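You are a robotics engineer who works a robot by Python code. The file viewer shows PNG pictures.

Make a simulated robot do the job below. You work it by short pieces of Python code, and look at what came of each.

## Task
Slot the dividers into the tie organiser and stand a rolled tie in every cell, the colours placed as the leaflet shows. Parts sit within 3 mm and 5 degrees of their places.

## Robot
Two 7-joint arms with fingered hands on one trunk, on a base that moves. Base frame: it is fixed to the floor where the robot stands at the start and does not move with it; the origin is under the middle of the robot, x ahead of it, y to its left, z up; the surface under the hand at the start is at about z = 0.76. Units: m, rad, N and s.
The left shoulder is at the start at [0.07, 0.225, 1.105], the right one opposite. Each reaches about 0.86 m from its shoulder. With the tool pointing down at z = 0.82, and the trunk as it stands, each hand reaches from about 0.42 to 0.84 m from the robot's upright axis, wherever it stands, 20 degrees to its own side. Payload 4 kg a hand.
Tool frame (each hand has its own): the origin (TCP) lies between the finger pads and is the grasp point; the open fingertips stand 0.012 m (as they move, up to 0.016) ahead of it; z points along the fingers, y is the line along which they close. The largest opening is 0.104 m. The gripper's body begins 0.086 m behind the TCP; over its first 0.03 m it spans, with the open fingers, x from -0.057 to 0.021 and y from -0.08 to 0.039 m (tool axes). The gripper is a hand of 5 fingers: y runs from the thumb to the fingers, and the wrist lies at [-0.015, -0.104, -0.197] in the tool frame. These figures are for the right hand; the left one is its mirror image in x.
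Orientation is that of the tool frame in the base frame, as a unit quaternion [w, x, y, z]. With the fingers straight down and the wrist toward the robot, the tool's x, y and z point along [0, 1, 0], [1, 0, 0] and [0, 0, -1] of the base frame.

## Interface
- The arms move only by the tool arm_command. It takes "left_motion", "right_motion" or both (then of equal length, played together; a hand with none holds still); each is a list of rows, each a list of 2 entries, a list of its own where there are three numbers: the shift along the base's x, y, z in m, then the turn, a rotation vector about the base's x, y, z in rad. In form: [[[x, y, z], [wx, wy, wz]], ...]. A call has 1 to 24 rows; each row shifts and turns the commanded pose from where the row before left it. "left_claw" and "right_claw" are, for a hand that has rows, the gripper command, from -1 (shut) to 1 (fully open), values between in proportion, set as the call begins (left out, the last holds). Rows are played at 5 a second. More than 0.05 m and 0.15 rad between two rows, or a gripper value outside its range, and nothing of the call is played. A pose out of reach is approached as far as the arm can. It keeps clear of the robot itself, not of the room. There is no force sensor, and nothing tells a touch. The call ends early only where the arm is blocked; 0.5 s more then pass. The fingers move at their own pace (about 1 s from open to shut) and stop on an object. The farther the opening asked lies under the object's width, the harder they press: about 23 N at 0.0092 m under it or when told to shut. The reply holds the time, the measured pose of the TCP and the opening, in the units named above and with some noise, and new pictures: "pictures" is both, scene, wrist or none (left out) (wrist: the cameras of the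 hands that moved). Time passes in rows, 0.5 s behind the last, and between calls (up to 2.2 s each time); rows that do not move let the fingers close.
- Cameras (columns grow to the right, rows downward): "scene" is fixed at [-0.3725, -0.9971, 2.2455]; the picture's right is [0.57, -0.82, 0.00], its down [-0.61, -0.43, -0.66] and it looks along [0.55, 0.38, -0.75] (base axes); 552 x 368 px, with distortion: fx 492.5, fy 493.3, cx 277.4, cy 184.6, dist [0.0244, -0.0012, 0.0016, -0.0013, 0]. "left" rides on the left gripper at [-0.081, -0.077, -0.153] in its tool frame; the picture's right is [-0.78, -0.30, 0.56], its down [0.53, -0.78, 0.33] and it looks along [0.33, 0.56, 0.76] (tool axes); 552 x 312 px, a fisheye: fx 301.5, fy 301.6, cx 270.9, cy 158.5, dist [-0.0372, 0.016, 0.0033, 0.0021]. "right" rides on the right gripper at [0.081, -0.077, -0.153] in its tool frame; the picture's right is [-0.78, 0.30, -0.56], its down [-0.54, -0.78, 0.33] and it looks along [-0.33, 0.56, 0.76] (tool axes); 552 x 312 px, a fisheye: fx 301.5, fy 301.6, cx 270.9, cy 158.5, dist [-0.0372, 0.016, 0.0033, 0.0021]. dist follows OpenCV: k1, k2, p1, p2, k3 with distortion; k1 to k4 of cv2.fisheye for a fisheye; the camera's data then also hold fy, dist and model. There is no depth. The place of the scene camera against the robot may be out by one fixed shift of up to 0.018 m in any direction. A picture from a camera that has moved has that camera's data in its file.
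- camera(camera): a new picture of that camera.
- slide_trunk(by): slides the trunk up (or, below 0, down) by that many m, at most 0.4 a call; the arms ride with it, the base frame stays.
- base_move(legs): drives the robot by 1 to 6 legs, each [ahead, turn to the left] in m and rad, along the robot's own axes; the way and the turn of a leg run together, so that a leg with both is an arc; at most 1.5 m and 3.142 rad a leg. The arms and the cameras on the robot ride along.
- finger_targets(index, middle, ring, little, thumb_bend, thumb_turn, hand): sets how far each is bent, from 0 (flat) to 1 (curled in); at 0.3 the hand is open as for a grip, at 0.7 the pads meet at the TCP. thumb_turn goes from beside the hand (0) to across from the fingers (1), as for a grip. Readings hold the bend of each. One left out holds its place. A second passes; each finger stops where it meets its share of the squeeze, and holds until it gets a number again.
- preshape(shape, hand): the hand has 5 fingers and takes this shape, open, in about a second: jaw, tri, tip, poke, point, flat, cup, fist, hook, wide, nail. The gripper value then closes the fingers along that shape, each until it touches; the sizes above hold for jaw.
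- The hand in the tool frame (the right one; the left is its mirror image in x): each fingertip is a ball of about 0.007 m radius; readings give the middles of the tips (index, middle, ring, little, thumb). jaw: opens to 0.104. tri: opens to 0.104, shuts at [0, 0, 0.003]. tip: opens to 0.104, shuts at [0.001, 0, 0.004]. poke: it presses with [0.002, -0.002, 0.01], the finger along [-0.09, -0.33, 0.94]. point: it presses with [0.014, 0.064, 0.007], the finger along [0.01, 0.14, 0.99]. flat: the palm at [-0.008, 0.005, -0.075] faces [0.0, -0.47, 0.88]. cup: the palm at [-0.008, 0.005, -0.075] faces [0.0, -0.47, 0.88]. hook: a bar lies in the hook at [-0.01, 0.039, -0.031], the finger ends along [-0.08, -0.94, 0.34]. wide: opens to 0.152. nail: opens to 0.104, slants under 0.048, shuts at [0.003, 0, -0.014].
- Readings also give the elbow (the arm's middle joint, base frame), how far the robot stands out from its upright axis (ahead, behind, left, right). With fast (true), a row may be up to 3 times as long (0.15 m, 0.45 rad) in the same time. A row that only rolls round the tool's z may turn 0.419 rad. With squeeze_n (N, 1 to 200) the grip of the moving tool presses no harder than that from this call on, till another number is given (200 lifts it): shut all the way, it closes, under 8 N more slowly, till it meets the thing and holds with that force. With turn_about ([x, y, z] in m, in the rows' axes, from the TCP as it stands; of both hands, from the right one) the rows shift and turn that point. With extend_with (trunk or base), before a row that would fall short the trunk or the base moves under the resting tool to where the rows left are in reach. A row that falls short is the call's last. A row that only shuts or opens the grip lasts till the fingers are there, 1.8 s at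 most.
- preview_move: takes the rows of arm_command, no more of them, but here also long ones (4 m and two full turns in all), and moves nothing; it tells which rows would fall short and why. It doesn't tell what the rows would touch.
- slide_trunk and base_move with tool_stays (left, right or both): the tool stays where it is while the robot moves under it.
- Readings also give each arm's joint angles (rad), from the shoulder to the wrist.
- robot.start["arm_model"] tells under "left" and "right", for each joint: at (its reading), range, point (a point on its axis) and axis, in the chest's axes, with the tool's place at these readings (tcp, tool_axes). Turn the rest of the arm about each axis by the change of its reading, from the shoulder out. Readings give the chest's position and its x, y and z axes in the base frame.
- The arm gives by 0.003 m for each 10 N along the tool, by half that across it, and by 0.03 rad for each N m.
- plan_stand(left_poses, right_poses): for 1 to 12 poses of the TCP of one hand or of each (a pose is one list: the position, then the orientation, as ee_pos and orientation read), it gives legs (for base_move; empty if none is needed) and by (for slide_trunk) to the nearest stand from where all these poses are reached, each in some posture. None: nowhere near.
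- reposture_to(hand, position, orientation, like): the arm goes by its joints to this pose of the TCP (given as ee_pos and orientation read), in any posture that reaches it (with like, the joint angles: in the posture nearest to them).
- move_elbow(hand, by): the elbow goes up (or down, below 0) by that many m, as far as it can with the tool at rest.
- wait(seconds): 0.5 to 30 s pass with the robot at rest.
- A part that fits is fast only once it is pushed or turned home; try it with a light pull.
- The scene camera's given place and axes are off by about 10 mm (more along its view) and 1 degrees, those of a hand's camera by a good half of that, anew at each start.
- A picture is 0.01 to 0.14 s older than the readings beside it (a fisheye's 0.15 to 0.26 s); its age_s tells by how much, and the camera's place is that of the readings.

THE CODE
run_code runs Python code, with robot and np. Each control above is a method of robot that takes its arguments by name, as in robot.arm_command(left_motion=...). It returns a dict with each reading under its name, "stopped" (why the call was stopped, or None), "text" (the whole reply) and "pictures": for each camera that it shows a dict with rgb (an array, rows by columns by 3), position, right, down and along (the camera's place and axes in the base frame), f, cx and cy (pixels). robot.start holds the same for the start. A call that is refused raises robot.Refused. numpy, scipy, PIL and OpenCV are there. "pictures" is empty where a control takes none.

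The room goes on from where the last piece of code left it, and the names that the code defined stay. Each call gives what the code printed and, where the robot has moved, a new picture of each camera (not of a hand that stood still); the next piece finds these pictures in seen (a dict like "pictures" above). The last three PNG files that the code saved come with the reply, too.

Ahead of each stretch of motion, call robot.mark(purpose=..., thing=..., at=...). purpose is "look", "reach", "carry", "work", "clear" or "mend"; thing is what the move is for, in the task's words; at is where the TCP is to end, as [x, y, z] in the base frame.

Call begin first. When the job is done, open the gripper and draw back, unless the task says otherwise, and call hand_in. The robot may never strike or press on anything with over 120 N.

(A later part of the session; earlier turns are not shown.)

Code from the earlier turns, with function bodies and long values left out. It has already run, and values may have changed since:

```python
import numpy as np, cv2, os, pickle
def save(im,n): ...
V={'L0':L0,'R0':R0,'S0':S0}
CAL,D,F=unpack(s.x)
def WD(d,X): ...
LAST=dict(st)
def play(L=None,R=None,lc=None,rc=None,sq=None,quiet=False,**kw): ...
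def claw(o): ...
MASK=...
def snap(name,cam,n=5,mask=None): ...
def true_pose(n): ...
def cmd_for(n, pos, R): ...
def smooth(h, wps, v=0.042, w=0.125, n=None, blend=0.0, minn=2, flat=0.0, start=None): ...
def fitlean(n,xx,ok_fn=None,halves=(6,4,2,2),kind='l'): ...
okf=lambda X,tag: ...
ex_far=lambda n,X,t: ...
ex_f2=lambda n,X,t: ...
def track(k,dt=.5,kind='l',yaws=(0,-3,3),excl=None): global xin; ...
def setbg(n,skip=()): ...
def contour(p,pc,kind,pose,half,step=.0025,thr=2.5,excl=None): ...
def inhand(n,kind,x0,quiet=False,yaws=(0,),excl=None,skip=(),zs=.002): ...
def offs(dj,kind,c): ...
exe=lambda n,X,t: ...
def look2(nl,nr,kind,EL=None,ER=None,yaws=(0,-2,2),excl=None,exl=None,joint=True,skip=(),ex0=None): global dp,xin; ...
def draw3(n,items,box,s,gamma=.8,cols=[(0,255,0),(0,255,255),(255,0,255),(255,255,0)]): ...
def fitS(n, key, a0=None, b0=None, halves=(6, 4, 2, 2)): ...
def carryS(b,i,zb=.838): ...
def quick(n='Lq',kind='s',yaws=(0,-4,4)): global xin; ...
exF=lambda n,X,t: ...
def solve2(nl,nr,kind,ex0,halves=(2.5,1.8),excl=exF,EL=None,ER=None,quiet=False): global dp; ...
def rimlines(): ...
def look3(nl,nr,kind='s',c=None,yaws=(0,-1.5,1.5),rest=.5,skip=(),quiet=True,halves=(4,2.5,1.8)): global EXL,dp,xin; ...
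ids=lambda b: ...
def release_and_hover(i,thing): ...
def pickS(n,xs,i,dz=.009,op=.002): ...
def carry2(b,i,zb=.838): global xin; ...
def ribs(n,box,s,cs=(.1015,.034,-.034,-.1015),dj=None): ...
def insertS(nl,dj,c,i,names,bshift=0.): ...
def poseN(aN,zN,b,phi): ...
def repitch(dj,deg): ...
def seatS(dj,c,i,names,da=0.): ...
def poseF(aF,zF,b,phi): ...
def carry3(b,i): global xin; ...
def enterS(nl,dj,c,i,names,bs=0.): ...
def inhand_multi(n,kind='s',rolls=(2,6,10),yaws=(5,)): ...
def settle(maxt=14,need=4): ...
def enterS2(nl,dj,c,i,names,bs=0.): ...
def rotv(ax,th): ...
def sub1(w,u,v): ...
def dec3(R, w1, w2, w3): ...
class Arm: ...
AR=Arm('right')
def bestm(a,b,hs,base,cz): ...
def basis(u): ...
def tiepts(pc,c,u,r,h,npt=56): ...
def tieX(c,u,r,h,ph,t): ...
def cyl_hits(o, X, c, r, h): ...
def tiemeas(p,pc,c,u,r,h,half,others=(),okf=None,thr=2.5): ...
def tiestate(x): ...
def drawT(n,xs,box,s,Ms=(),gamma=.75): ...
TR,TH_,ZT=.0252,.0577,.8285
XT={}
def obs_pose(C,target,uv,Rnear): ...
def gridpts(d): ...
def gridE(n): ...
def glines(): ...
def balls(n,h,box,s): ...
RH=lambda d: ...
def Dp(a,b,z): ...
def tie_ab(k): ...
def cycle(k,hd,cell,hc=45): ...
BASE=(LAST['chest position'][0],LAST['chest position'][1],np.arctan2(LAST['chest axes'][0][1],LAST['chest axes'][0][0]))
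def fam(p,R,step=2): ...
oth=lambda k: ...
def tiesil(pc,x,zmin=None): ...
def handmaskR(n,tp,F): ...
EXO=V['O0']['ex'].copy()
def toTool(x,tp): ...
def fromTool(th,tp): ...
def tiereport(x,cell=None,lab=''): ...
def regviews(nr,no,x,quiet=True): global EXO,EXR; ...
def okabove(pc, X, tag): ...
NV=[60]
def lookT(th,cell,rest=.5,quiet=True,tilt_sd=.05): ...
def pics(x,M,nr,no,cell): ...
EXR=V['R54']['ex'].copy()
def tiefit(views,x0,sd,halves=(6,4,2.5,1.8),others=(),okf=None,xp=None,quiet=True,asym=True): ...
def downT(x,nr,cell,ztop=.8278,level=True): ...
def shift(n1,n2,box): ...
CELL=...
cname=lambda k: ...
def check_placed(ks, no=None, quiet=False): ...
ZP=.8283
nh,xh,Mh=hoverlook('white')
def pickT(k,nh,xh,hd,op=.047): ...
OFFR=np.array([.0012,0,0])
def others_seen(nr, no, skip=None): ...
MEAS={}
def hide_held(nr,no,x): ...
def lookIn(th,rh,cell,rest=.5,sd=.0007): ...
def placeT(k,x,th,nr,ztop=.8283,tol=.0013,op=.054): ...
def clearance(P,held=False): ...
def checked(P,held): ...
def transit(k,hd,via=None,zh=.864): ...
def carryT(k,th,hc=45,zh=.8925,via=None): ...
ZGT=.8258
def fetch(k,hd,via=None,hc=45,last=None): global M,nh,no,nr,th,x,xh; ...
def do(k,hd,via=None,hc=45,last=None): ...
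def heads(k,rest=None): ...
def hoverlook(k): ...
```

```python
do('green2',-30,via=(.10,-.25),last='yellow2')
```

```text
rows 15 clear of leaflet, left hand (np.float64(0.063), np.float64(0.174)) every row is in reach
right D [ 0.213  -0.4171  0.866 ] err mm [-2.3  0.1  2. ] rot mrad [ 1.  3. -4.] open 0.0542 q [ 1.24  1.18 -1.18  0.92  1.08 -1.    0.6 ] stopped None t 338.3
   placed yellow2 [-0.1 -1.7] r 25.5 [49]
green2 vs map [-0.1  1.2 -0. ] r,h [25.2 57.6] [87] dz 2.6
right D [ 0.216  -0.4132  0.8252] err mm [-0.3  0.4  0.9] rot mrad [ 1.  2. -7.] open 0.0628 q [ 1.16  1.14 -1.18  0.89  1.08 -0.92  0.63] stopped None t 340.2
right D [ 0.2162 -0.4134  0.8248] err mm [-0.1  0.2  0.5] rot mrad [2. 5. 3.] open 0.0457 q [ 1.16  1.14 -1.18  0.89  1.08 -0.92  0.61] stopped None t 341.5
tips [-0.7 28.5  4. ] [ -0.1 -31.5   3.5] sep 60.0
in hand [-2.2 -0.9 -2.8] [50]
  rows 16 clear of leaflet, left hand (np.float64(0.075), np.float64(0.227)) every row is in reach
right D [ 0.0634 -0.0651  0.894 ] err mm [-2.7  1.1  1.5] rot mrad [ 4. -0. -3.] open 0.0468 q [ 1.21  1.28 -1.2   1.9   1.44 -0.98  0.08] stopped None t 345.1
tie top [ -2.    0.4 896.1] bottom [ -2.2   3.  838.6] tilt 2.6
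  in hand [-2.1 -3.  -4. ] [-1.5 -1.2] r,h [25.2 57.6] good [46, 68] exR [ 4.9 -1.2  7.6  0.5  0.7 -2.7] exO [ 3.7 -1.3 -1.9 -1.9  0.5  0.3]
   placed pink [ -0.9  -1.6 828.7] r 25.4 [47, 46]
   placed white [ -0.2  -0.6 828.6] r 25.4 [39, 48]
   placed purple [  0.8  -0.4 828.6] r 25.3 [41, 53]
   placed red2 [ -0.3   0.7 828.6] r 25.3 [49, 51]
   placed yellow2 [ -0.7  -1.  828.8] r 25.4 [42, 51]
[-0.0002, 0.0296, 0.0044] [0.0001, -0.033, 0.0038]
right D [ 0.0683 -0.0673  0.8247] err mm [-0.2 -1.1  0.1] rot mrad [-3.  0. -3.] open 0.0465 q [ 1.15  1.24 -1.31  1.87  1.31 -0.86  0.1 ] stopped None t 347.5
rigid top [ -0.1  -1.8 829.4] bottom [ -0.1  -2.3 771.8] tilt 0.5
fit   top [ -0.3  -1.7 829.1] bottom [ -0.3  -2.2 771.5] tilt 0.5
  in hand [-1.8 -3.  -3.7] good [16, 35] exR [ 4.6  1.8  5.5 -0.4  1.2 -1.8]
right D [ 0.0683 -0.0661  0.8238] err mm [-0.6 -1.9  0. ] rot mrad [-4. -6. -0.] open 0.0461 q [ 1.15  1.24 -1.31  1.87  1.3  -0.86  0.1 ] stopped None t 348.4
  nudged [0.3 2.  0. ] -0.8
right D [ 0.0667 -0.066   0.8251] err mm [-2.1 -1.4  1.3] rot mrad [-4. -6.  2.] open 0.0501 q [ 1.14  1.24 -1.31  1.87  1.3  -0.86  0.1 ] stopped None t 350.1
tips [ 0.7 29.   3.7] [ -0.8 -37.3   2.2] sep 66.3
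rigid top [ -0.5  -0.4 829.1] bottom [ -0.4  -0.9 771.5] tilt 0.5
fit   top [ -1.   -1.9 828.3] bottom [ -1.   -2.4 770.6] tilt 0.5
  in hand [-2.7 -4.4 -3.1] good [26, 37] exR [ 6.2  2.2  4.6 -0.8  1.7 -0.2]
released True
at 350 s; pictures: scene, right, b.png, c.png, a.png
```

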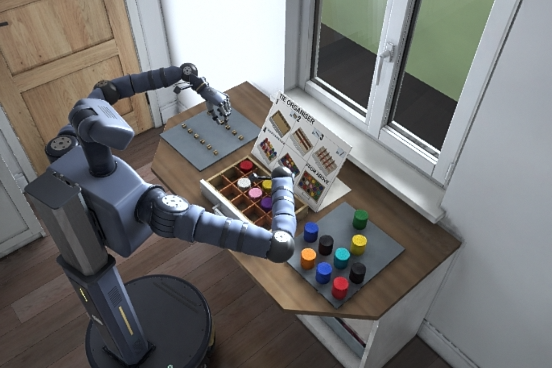

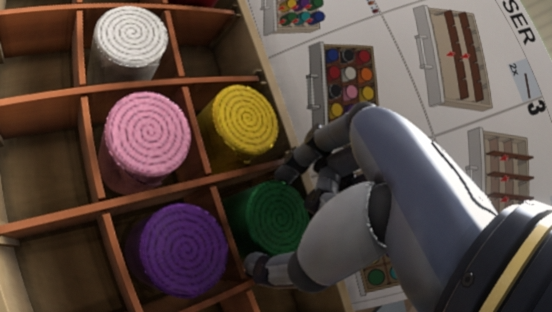

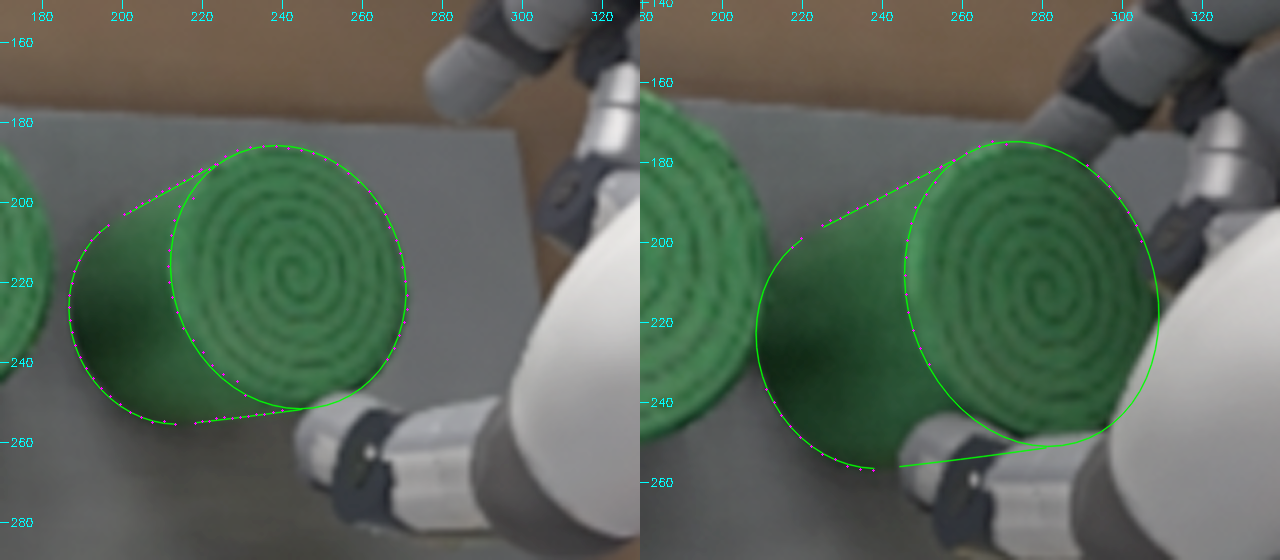

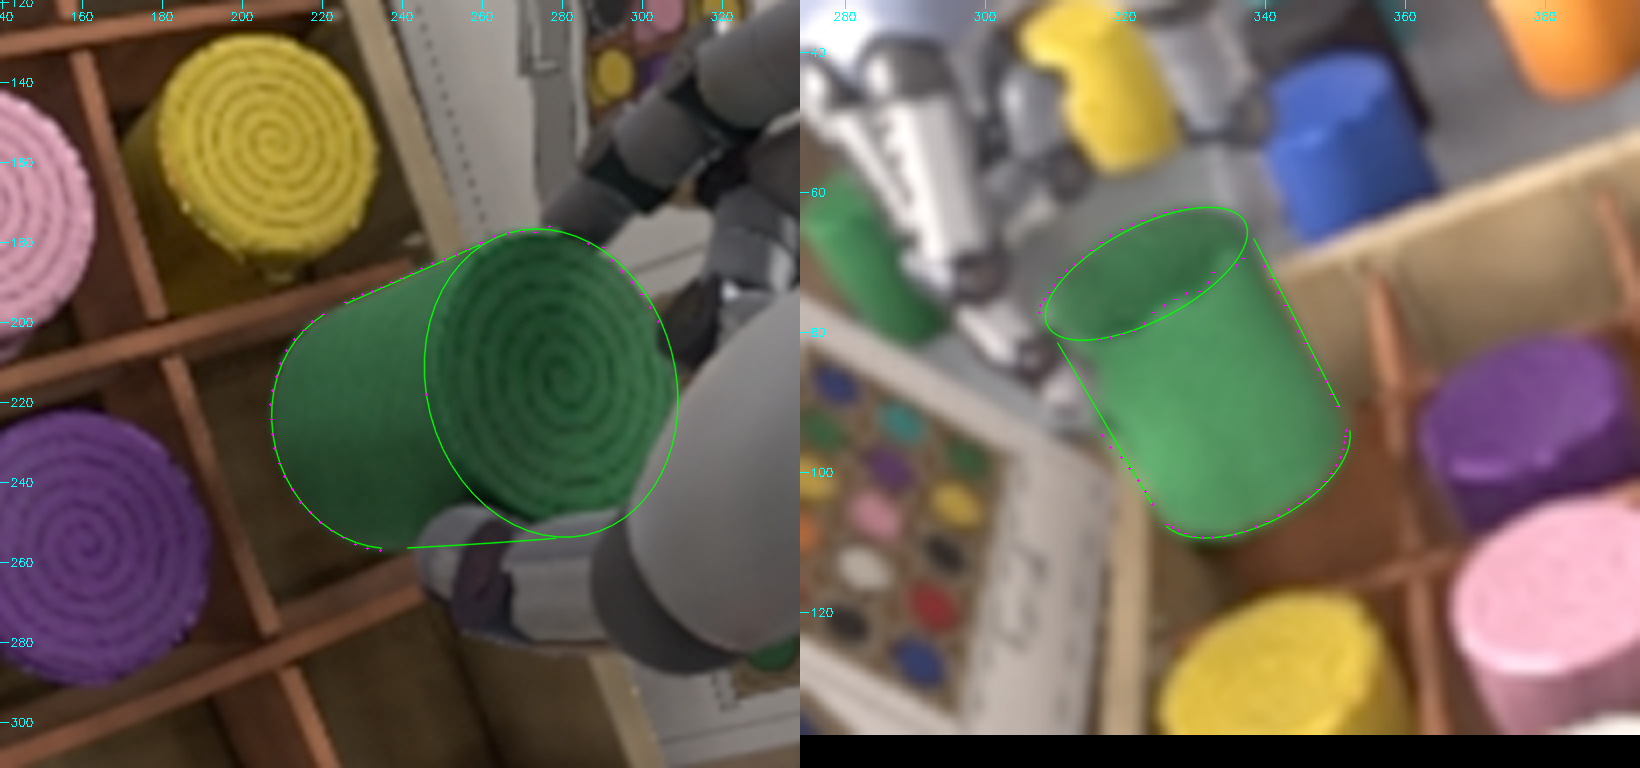

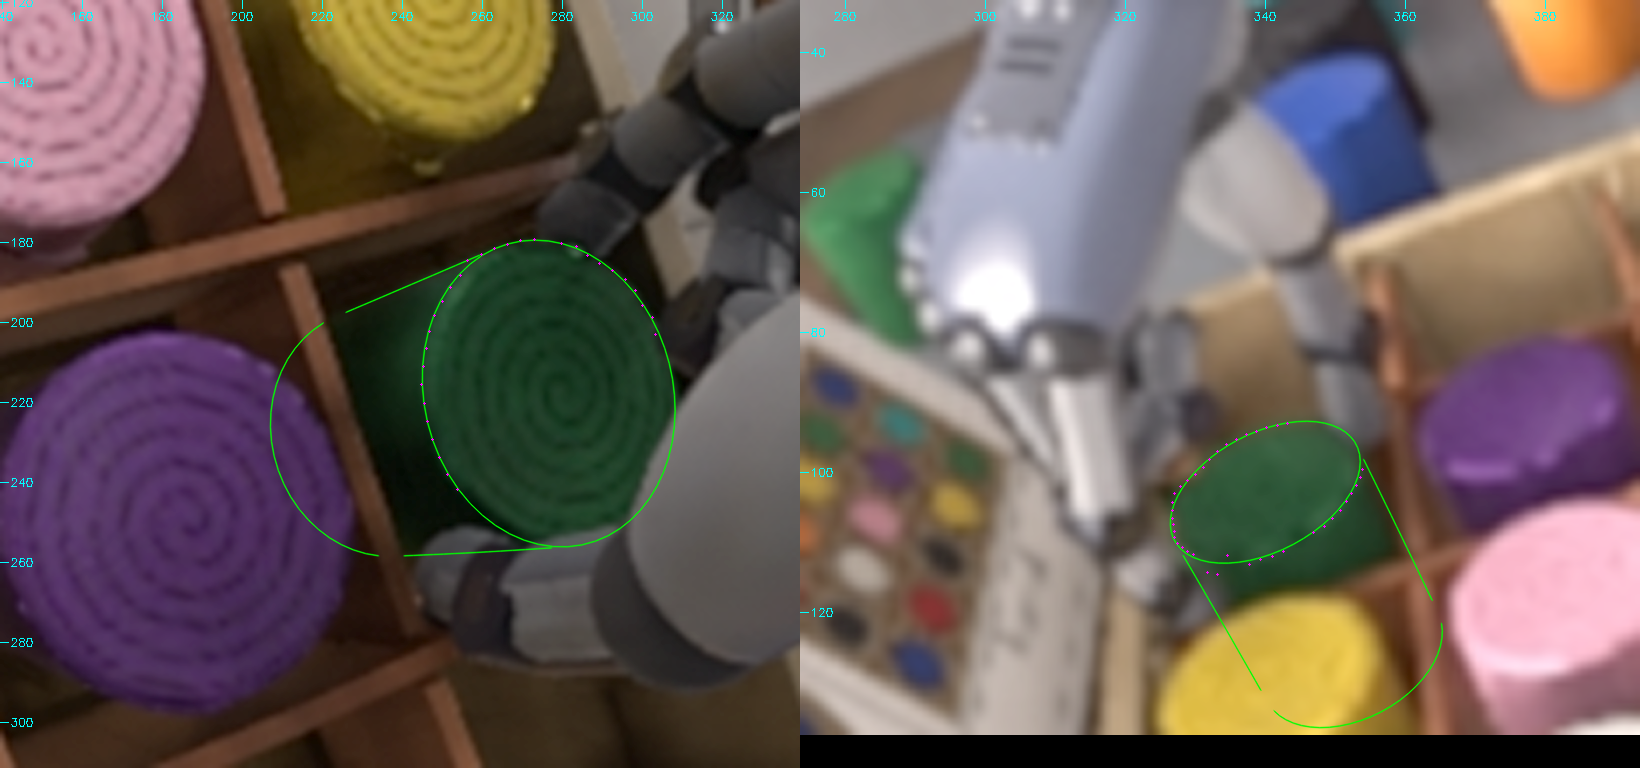

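```python
print(OFFR, EXR, ZGT)
print(V[nh]['cmd'][0], true_pose(nh)[0], xh[:3], XT['green2'][:3])
```

```text
[0.0012 0.     0.    ] [ 0.0062  0.0022  0.0046 -0.0008  0.0017 -0.0002] 0.8258
[ 0.7075 -0.6744  0.864 ] [ 0.7059 -0.6761  0.8655] [ 0.7077 -0.6732  0.8285] [ 0.7075 -0.6744  0.8285]
at 350 s; pictures: none, as the robot has not moved
```

```python
def pickT(k,nh,xh,hd,op=.047):
    want=np.r_[xh[:2],ZGT];pg,Rg=cmd_for(nh,want,RH(hd));pg[:2]=want[:2]+.3*(pg[:2]-want[:2])
    play(R=smooth('right',[(pg,Rg)],n=5),rc=claw(.064))
    NV[0]+=1;n='R%d'%NV[0];snap(n,'right',n=5,mask='Rg');V[n]['tmask']=MASK['Rg'];V[n]['ex']=np.r_[0,0,0,0,0,.0009]
    x,M,g,cv_=tiefit([n],np.r_[xh[:3],0,0,xh[5:]],[.004,.004,1e-4,1e-4,1e-4,.0002,.0003],others=oth(k),halves=(4,2.5,1.8))
    t0=toTool(x,true_pose(n))[0];print('before closing',(t0*1000).round(1),g)
    if .0014<abs(t0[0])<.006 and g[0]>30:
        pg=pg+Rg[:,0]*t0[0];play(R=[(pg,Rg)])
    play(R=[(pg,Rg)],rc=claw(op),sq=200)
    F=np.array(LAST['right_fingertips'])*1000;print('tips',F[0],F[4],'sep',round(F[0][1]-F[4][1],1))
    NV[0]+=1;n='R%d'%NV[0];snap(n,'right',n=3,mask='Rg');V[n]['tmask']=MASK['Rg'];V[n]['ex']=np.r_[0,0,0,0,0,.0009]
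    x,M,g,cv_=tiefit([n],np.r_[xh[:3],0,0,xh[5:]],[.004,.004,1e-4,.01,.01,.0002,.0003],others=oth(k),halves=(4,2.5,1.8))
    th=toTool(x,true_pose(n));print('in hand',(th[0]*1000).round(1),g)
    ok=59<F[0][1]-F[4][1]<67 and abs(th[0][0])<.004 and -.0055<th[0][2]<0
    return th,ok,(n,x,M)
heads('orange')
```

```text
orange -45:20mm/0.30 -30:19mm/0.31 -15:12mm/0.36 0:10mm/0.43 15:13mm/0.52 30:20mm/0.57 45:17mm/0.62
at 350 s; pictures: none, as the robot has not moved
```

```python
do('orange',45,last='green2')
```

```text
rows 11 clear of leaflet, left hand (np.float64(0.074), np.float64(0.233)) every row is in reach
right D [-0.0478 -0.3374  0.863 ] err mm [-1.  -0.3 -1. ] rot mrad [ 1.  2. -3.] open 0.0541 q [ 1.2   1.93 -1.48  1.76  2.2  -0.86 -0.99] stopped None t 352.8
   placed green2 [-0.5 -2.3] r 25.3 [49]
orange vs map [-1.2 -1.1  0. ] r,h [25.7 57.6] [80] dz -0.1
right D [-0.0476 -0.339   0.8241] err mm [-0.1 -1.  -1.2] rot mrad [-1.  0.  1.] open 0.0631 q [ 1.2   1.89 -1.59  1.73  2.24 -0.78 -1.08] stopped None t 354.6
before closing [ 1.3  0.5 -2.1] [50]
right D [-0.0478 -0.3389  0.8241] err mm [-0.2 -0.9 -1.2] rot mrad [-0.  2.  1.] open 0.046 q [ 1.2   1.89 -1.58  1.73  2.24 -0.78 -1.08] stopped None t 355.9
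tips [ 0.5 28.9  4.2] [  0.3 -32.5   3.1] sep 61.4
in hand [ 2.  -0.1 -2.1] [55]
  rows 16 clear of leaflet, left hand (np.float64(0.095), np.float64(0.102)) every row is in reach
right D [0.0686 0.0658 0.893 ] err mm [-0.3 -0.7  0.5] rot mrad [ 3.  1. -1.] open 0.0473 q [ 1.24  0.92 -1.18  1.88  1.18 -1.13  0.39] stopped None t 359.7
tie top [ -1.2  -0.8 895.2] bottom [  0.3  -0.6 837.6] tilt 1.5
  in hand [ 1.9 -1.5 -2.2] [ 1.1 -0.9] r,h [25.6 57.6] good [44, 71] exR [ 4.  -1.3  4.9  0.2  1.  -0.6] exO [ 3.3 -0.6 -1.2  0.9  0.7  1.7]
   placed white [ -0.2  -0.5 828.3] r 25.6 [44, 53]
   placed red2 [  0.    0.5 828.3] r 25.4 [45, 49]
[-0.0019, 0.0307, 0.004] [-0.0002, -0.0329, 0.0029]
right D [0.0709 0.0664 0.8249] err mm [ 0.8 -1.1 -0.7] rot mrad [-5.  1. -3.] open 0.0469 q [ 1.15  0.91 -1.26  1.82  1.1  -1.02  0.39] stopped None t 362.0
rigid top [ -0.2  -0.3 828.8] bottom [ -0.4  -0.9 771.2] tilt 0.6
fit   top [ -0.1  -0.5 828.8] bottom [ -0.3  -1.1 771.3] tilt 0.6
  in hand [ 1.7 -1.5 -2.3] good [28, 34] exR [ 5.5  3.8  5.7  1.3  0.3 -1. ]
right D [0.0686 0.0649 0.8266] err mm [-1.8 -2.   1. ] rot mrad [-7.  1. -3.] open 0.05 q [ 1.15  0.91 -1.26  1.82  1.1  -1.02  0.39] stopped None t 364.4
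tips [-0.8 30.8  3.9] [  0.1 -34.7   3.1] sep 65.5
rigid top [ -0.5  -0.6 828.6] bottom [ -0.7  -1.2 771. ] tilt 0.6
fit   top [ -1.   -1.4 828. ] bottom [ -1.2  -1.9 770.5] tilt 0.6
  in hand [ 1.8 -2.4 -1.7] good [29, 40] exR [5.4 1.9 7.  2.  1.4 0.7]
released False
at 364 s; pictures: scene, right, b.png, c.png, a.png
```

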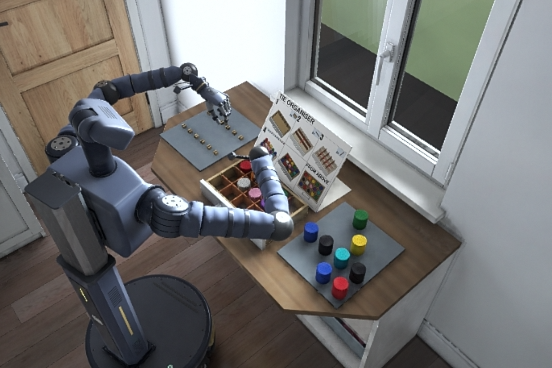

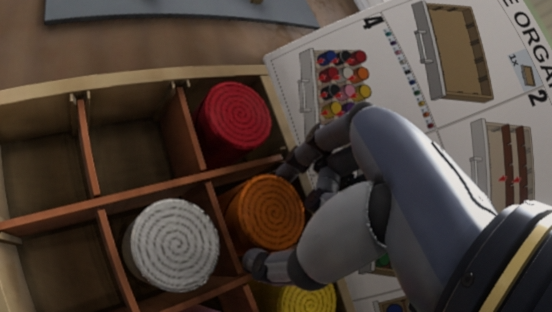

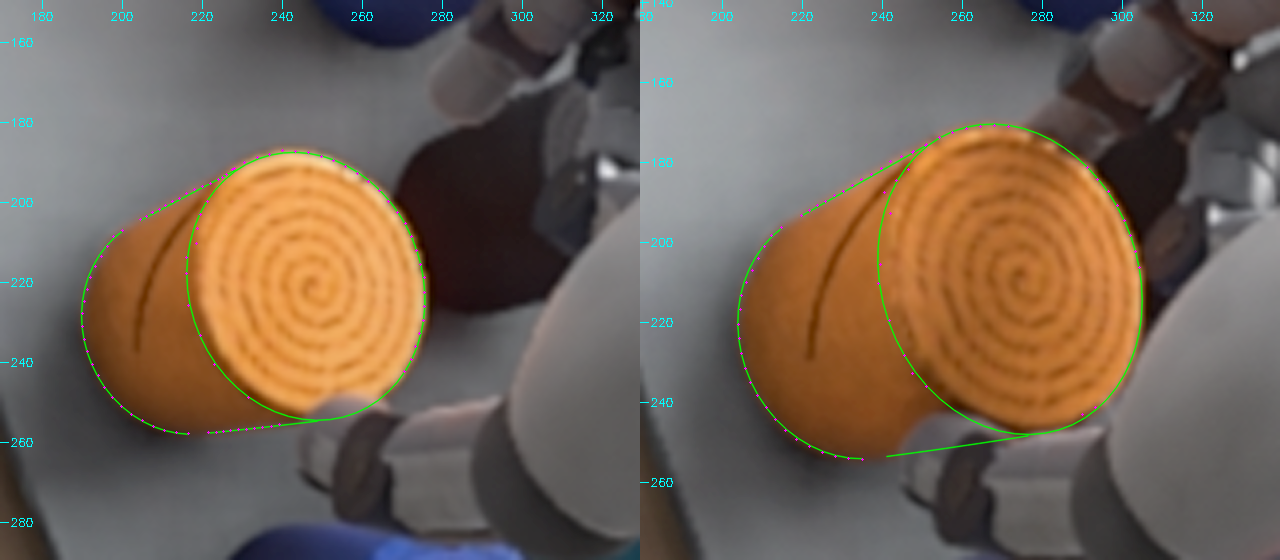

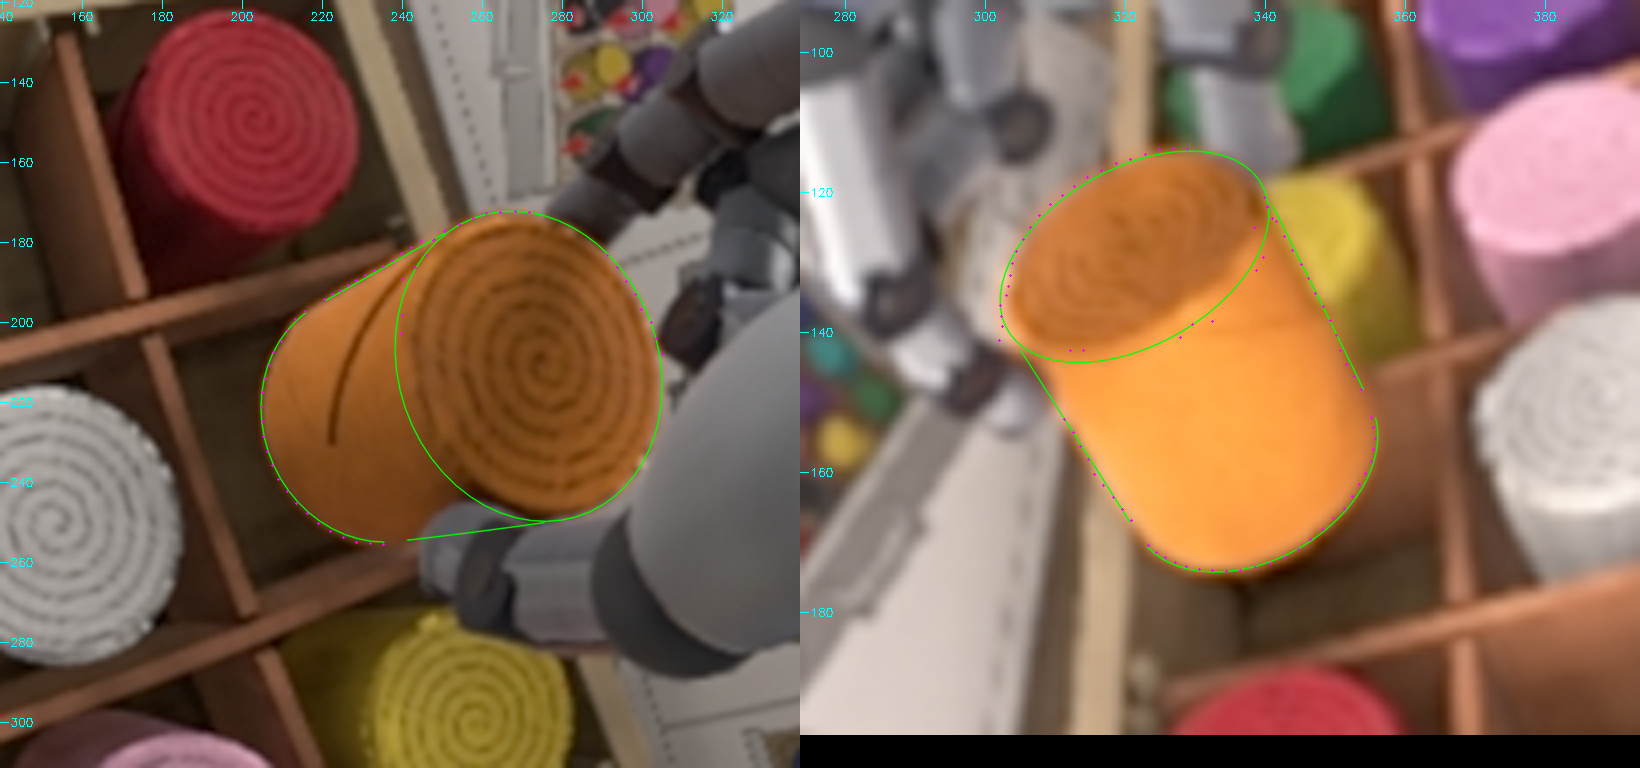

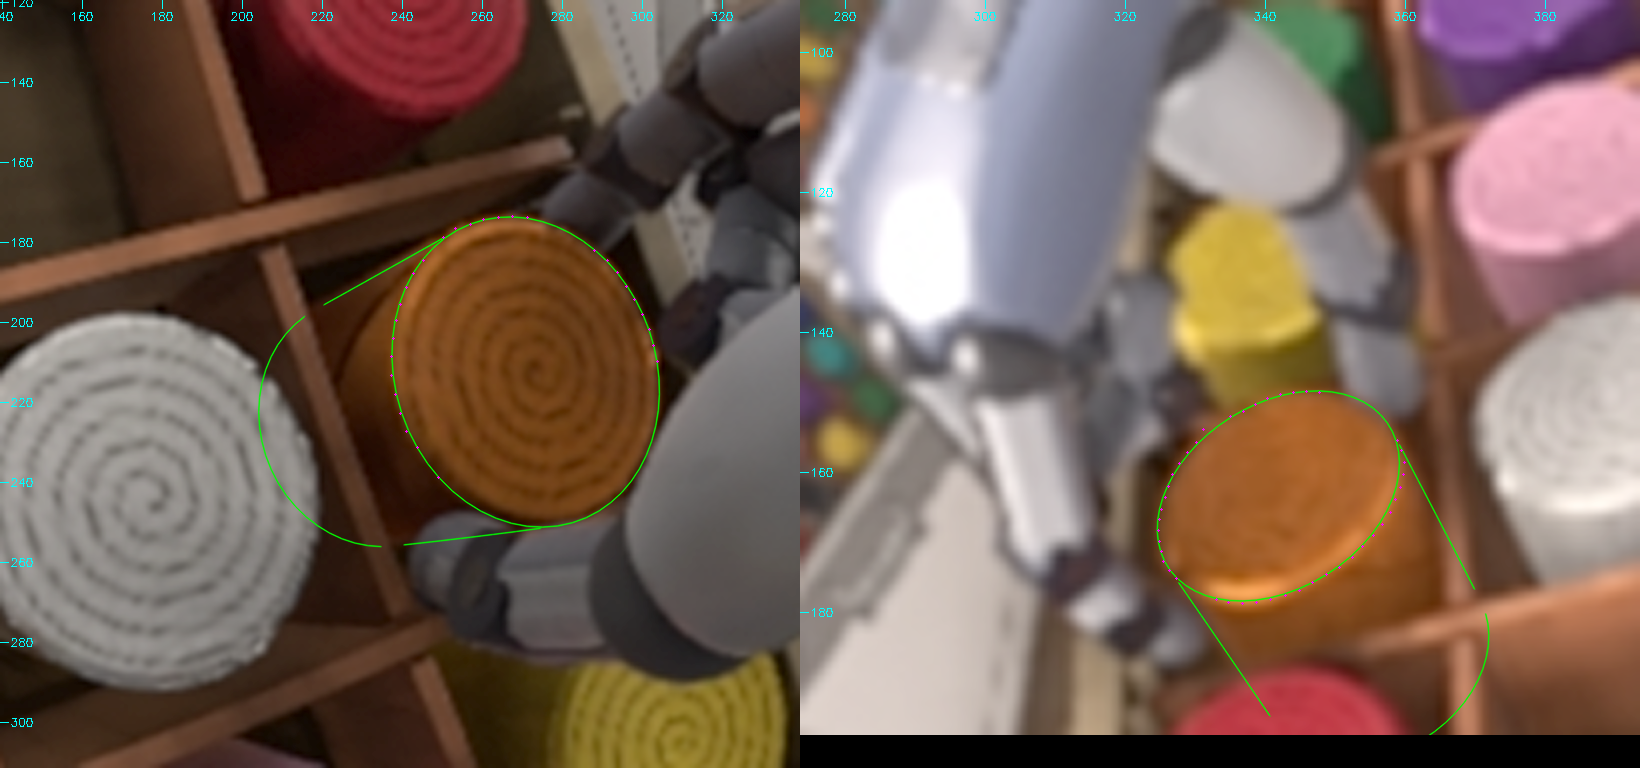

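```python
for k in ['blue1','black1','teal','blue2','red1','black2','yellow1','green1']:
    heads(k)
    print('    cell',CELL[k],' '.join('%d:%s'%(hc,'/'.join('%.2f'%AR.best(Dp(*CELL[k],z),RH(hc),BASE,1.107,sign=(1,-1))[0] for z in (.825,.915))) for hc in (-45,45,135)))
```

```text
blue1 -45:19mm/0.48 -30:30mm/0.46 -15:41mm/0.47 0:49mm/0.52 15:38mm/0.60 30:27mm/0.70 45:16mm/0.82
    cell (0.068, -0.1355) -45:0.50/0.43 45:0.72/0.68 135:0.44/0.36
black1 -45:17mm/0.59 -30:28mm/0.59 -15:39mm/0.62 0:49mm/0.69 15:39mm/0.78 30:28mm/0.83 45:17mm/0.80
    cell (0, 0.1355) -45:0.43/0.42 45:0.49/0.46 135:0.70/0.62
teal -45:17mm/0.75 -30:18mm/0.77 -15:10mm/0.77 0:8mm/0.76 15:11mm/0.79 30:18mm/0.79 45:16mm/0.74
    cell (0, -0.1355) -45:0.31/0.27 45:0.47/0.43 135:0.55/0.40
blue2 -45:19mm/0.48 -30:20mm/0.51 -15:13mm/0.50 0:11mm/0.52 15:13mm/0.52 30:21mm/0.58 45:17mm/0.64
    cell (-0.068, 0.1355) -45:0.25/0.35 45:0.27/0.23 135:0.79/0.70
red1 -45:17mm/0.56 -30:19mm/0.52 -15:12mm/0.53 0:10mm/0.53 15:12mm/0.58 30:20mm/0.65 45:19mm/0.54
    cell (-0.068, 0.0678) -45:0.24/0.34 45:0.19/0.14 135:0.74/0.65
black2 -45:18mm/0.82 -30:16mm/0.78 -15:9mm/0.77 0:7mm/0.79 15:9mm/0.83 30:17mm/0.77 45:19mm/0.60
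    cell (-0.068, 0) -45:0.23/0.19 45:0.15/0.10 135:0.69/0.61
yellow1 -45:26mm/0.76 -30:16mm/0.90 -15:9mm/1.00 0:7mm/1.02 15:10mm/1.01 30:17mm/0.85 45:27mm/0.58
    cell (-0.068, -0.0678) -45:0.13/0.08 45:0.17/0.13 135:0.68/0.54
green1 -45:81mm/0.79 -30:69mm/0.89 -15:58mm/1.00 0:48mm/0.94 15:40mm/0.78 30:35mm/0.52 45:35mm/-1.00
    cell (-0.068, -0.1355) -45:0.08/0.04 45:0.25/0.20 135:0.57/0.45
at 364 s; pictures: none, as the robot has not moved
```

```python
do('blue1',-30,hc=-45,last='orange')
```

```text
rows 15 clear of leaflet, left hand (np.float64(0.076), np.float64(0.118)) every row is in reach
right D [ 0.0403 -0.2637  0.8656] err mm [-1.5 -1.2  1.6] rot mrad [-1.  6.  0.] open 0.0545 q [ 1.01  1.57 -1.16  2.04  0.87 -1.27  1.38] stopped None t 367.8
   placed orange [-0.9 -1.4] r 25.5 [50]
blue1 vs map [-0.9  1.1  0. ] r,h [25.3 57.7] [75] dz -0.2
right D [ 0.0402 -0.2616  0.8243] err mm [-0.7 -0.4 -1.1] rot mrad [-1.  1. -5.] open 0.0634 q [ 0.94  1.55 -1.21  2.02  0.77 -1.19  1.47] stopped None t 369.6
before closing [ 0.5  0.2 -1. ] [54]
right D [ 0.0403 -0.2617  0.8248] err mm [-0.6 -0.5 -0.6] rot mrad [-1.  1. -5.] open 0.046 q [ 0.94  1.55 -1.21  2.02  0.77 -1.19  1.47] stopped None t 371.1
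tips [ 0.1 28.6  4.1] [  0.1 -32.4   2.4] sep 61.0
in hand [-1.  -0.4 -0.6] [57]
  rows 7 clear of leaflet, left hand (np.float64(0.088), np.float64(0.193)) every row is in reach
right D [ 0.0664 -0.1384  0.8937] err mm [-2.3 -2.3  1.2] rot mrad [-1.  2. -2.] open 0.0468 q [ 1.17  1.11 -1.14  1.99  0.8  -1.86  1.72] stopped None t 373.0
tie top [ -1.2  -0.  895.1] bottom [ -2.   -0.  837.5] tilt 0.7
  in hand [ 0.5 -2.1 -2.6] [0.5 0.4] r,h [25.2 57.6] good [59, 56] exR [ 1.4  0.5  2.7  1.6 -1.  -1.7] exO [ 3.3 -1.7 -1.1  0.7  0.7  1.7]
   placed yellow2 [ -0.2  -1.6 828.5] r 25.6 [46, 50]
   placed green2 [ -0.1  -2.6 828.2] r 25.3 [37, 50]
[-0.0001, 0.0301, 0.0042] [-0.0007, -0.0332, 0.0027]
right D [ 0.0696 -0.1358  0.8263] err mm [-0.3 -0.1  0.6] rot mrad [-1.  2. -0.] open 0.0462 q [ 1.04  1.09 -1.19  1.94  0.69 -1.73  1.78] stopped None t 375.2
rigid top [  1.    0.9 828.3] bottom [  0.1   0.9 770.7] tilt 0.9
fit   top [  0.8   0.8 828.7] bottom [ -0.1   0.8 771.1] tilt 0.9
  in hand [ 0.4 -2.2 -2.9] good [27, 19] exR [ 1.7  3.2  3.4  0.6 -0.1 -1.2]
right D [ 0.0684 -0.1359  0.8267] err mm [-1.5  0.   1. ] rot mrad [-1.  2. -0.] open 0.0514 q [ 1.04  1.09 -1.19  1.94  0.69 -1.73  1.78] stopped None t 377.1
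tips [-0.2 32.   4.4] [ -0.4 -35.7   2.8] sep 67.7
rigid top [  0.2   0.9 828.6] bottom [ -0.4   1.  770.9] tilt 0.6
fit   top [  0.6   0.8 829.2] bottom [  0.    0.9 771.6] tilt 0.6
  in hand [ 0.8 -1.8 -3.2] good [27, 10] exR [ 4.1 -2.   5.5 -0.8 -0.9 -1.2]
released True
at 377 s; pictures: scene, right, b.png, c.png, a.png
```

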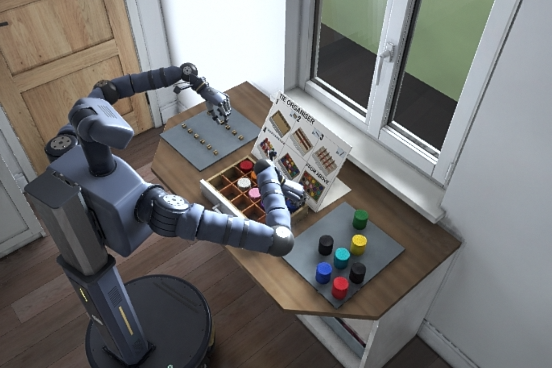

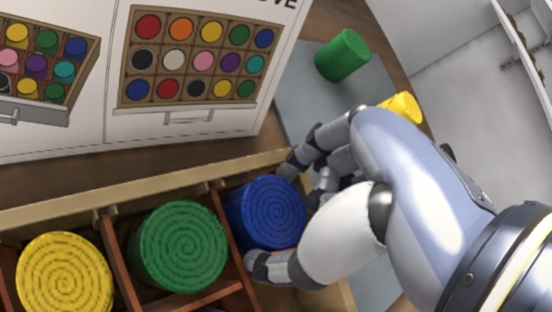

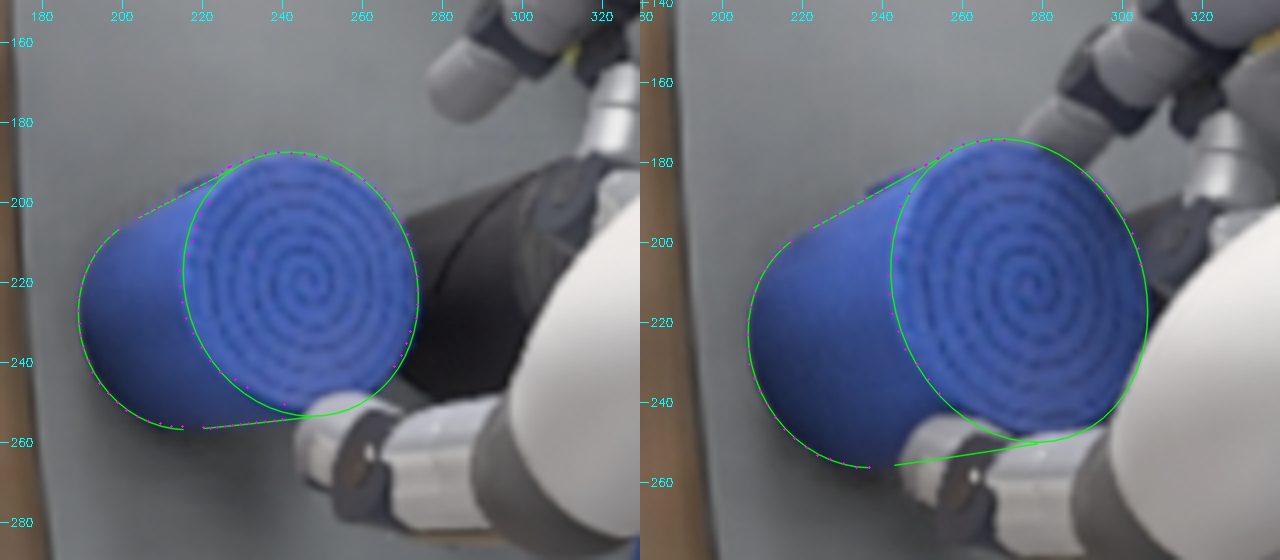

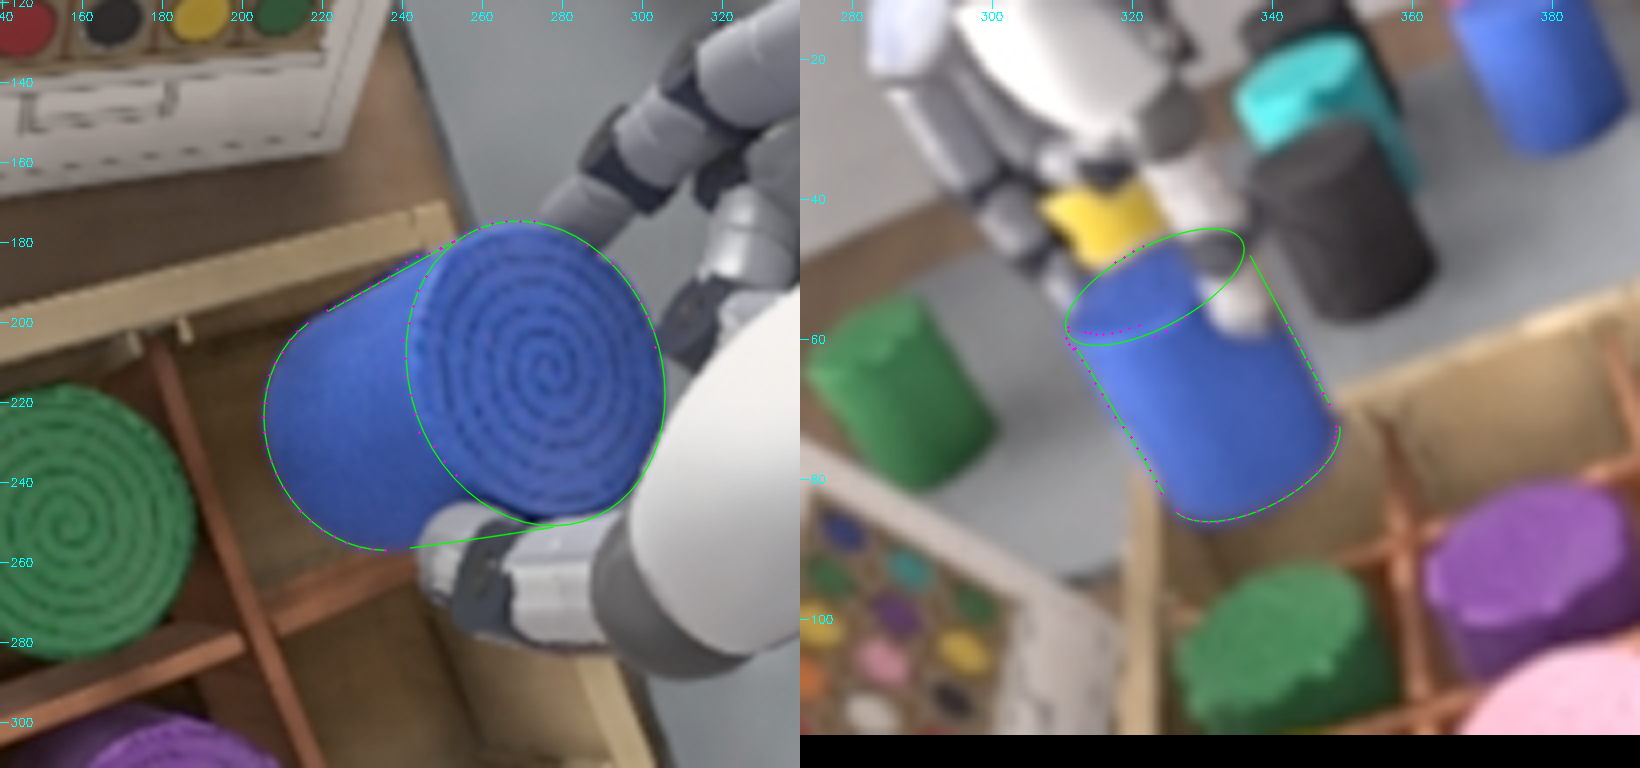

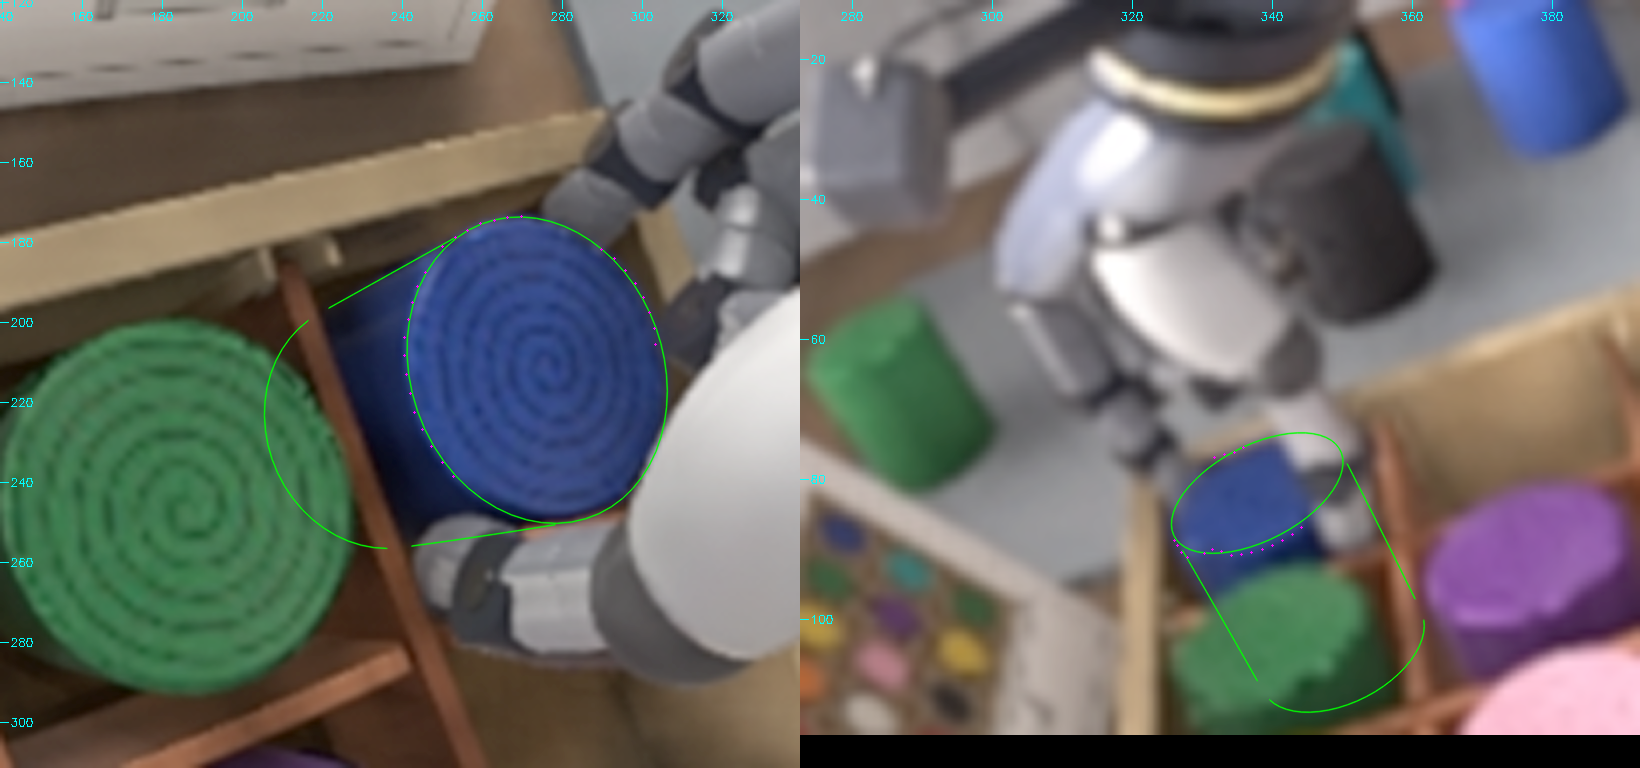

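```python
for i in range(2):
    NV[0]+=1;nr,no='R%d'%NV[0],'O%d'%NV[0]
    snap(nr,'right',n=8,mask='Rg');snap(no,'left',n=6,mask='Lo');V[nr]['tmask']=MASK['Rg'];V[nr]['ex']=EXR.copy();V[no]['ex']=EXO.copy()
    regviews(nr,no,None,quiet=False);others_seen(nr,no,skip='blue1')
x0=np.r_[Dp(*CELL['green2'],ZP),0,0,.0253,TH_];xg,Mg,g,cv_=tiefit([nr,no],x0,[.004,.004,.0007,1e-4,1e-4,.0003,1e-5],halves=(4,2.5,1.8),okf=okabove)
I=drawT(nr,[xg,x0],[80,160,290,312],7,[Mg]);save(I,'a.png')
for k in MEAS: print(k,(np.array(MEAS[k])[:,:3]*1000).round(1).tolist())
```

```text
R108 ex [ 4.5 -1.6  5.6 -0.8 -0.9 -1.2] sd [3.2 2.9 1.7 0.1 0.1 0.2]
R108 [('BLi-BRi', 67, -0.08), ('BRi-FRi', 9, 0.31), ('BRo-FRo', 6, 0.1), ('s2+N-s2+F', 16, 0.05), ('s2-N-s2-F', 17, -0.08), ('s3-N-s3-F', 20, 0.22), ('l0-L-l0-R', 13, 0.08)]
O108 ex [ 2.7 -0.9 -0.2 -0.2  1.3 -0.4] sd [1.7 2.3 1.3 0.6 0.3 0.7]
O108 [('BLi-BRi', 34, -0.08), ('FLi-FRi', 17, 0.25), ('BLi-FLi', 34, 0.21), ('BRi-FRi', 13, -0.09), ('BLo-FLo', 27, 0.39), ('BRo-FRo', 13, 0.32), ('PLf-PRf', 42, -0.5), ('s0-N-s0-F', 30, 0.54), ('s1-N-s1-F', 17, 0.18), ('s2-N-s2-F', 15, 0.04), ('s3-N-s3-F', 7, -0.01), ('l0+L-l0+R', 25, 0.12), ('l1+L-l1+R', 30, 0.22)]
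   placed yellow2 [ -0.3  -1.5 828.5] r 25.5 [34, 51]
   placed green2 [ -0.4  -2.5 828.6] r 25.2 [45, 46]
R109 ex [ 4.4 -1.6  5.5 -0.8 -0.9 -1.2] sd [3.2 2.8 1.7 0.1 0.1 0.2]
R109 [('BLi-BRi', 67, -0.08), ('BRi-FRi', 9, 0.31), ('BRo-FRo', 6, 0.08), ('s2+N-s2+F', 16, 0.05), ('s2-N-s2-F', 17, -0.08), ('s3-N-s3-F', 20, 0.22), ('l0-L-l0-R', 13, 0.08)]
O109 ex [ 2.8 -1.  -0.1 -0.3  1.4 -0.4] sd [1.7 2.3 1.3 0.6 0.3 0.7]
O109 [('BLi-BRi', 34, -0.09), ('FLi-FRi', 16, 0.24), ('BLi-FLi', 34, 0.2), ('BRi-FRi', 13, -0.06), ('BLo-FLo', 24, 0.42), ('BRo-FRo', 13, 0.32), ('PLf-PRf', 42, -0.48), ('s0-N-s0-F', 30, 0.56), ('s1-N-s1-F', 17, 0.16), ('s2-N-s2-F', 15, 0.06), ('s3-N-s3-F', 7, -0.0), ('l0+L-l0+R', 26, 0.12), ('l1+L-l1+R', 31, 0.24)]
   placed yellow2 [ -0.3  -1.5 828.5] r 25.5 [34, 51]
   placed green2 [ -0.4  -2.5 828.6] r 25.2 [43, 49]
pink [[-1.2, -1.5, 828.7], [-1.1, -1.4, 828.7], [-0.9, -1.6, 828.7]]
white [[-0.4, -0.5, 828.6], [-0.2, -0.5, 828.5], [-0.2, -0.6, 828.6], [-0.2, -0.5, 828.3]]
red2 [[-0.0, 0.7, 828.4], [-0.3, 0.7, 828.6], [0.0, 0.5, 828.3]]
purple [[0.8, -0.4, 828.6]]
yellow2 [[-0.7, -1.0, 828.8], [-0.2, -1.6, 828.5], [-0.3, -1.5, 828.5], [-0.3, -1.5, 828.5]]
green2 [[-0.1, -2.6, 828.2], [-0.4, -2.5, 828.6], [-0.4, -2.5, 828.6]]
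at 377 s; pictures: a.png
```

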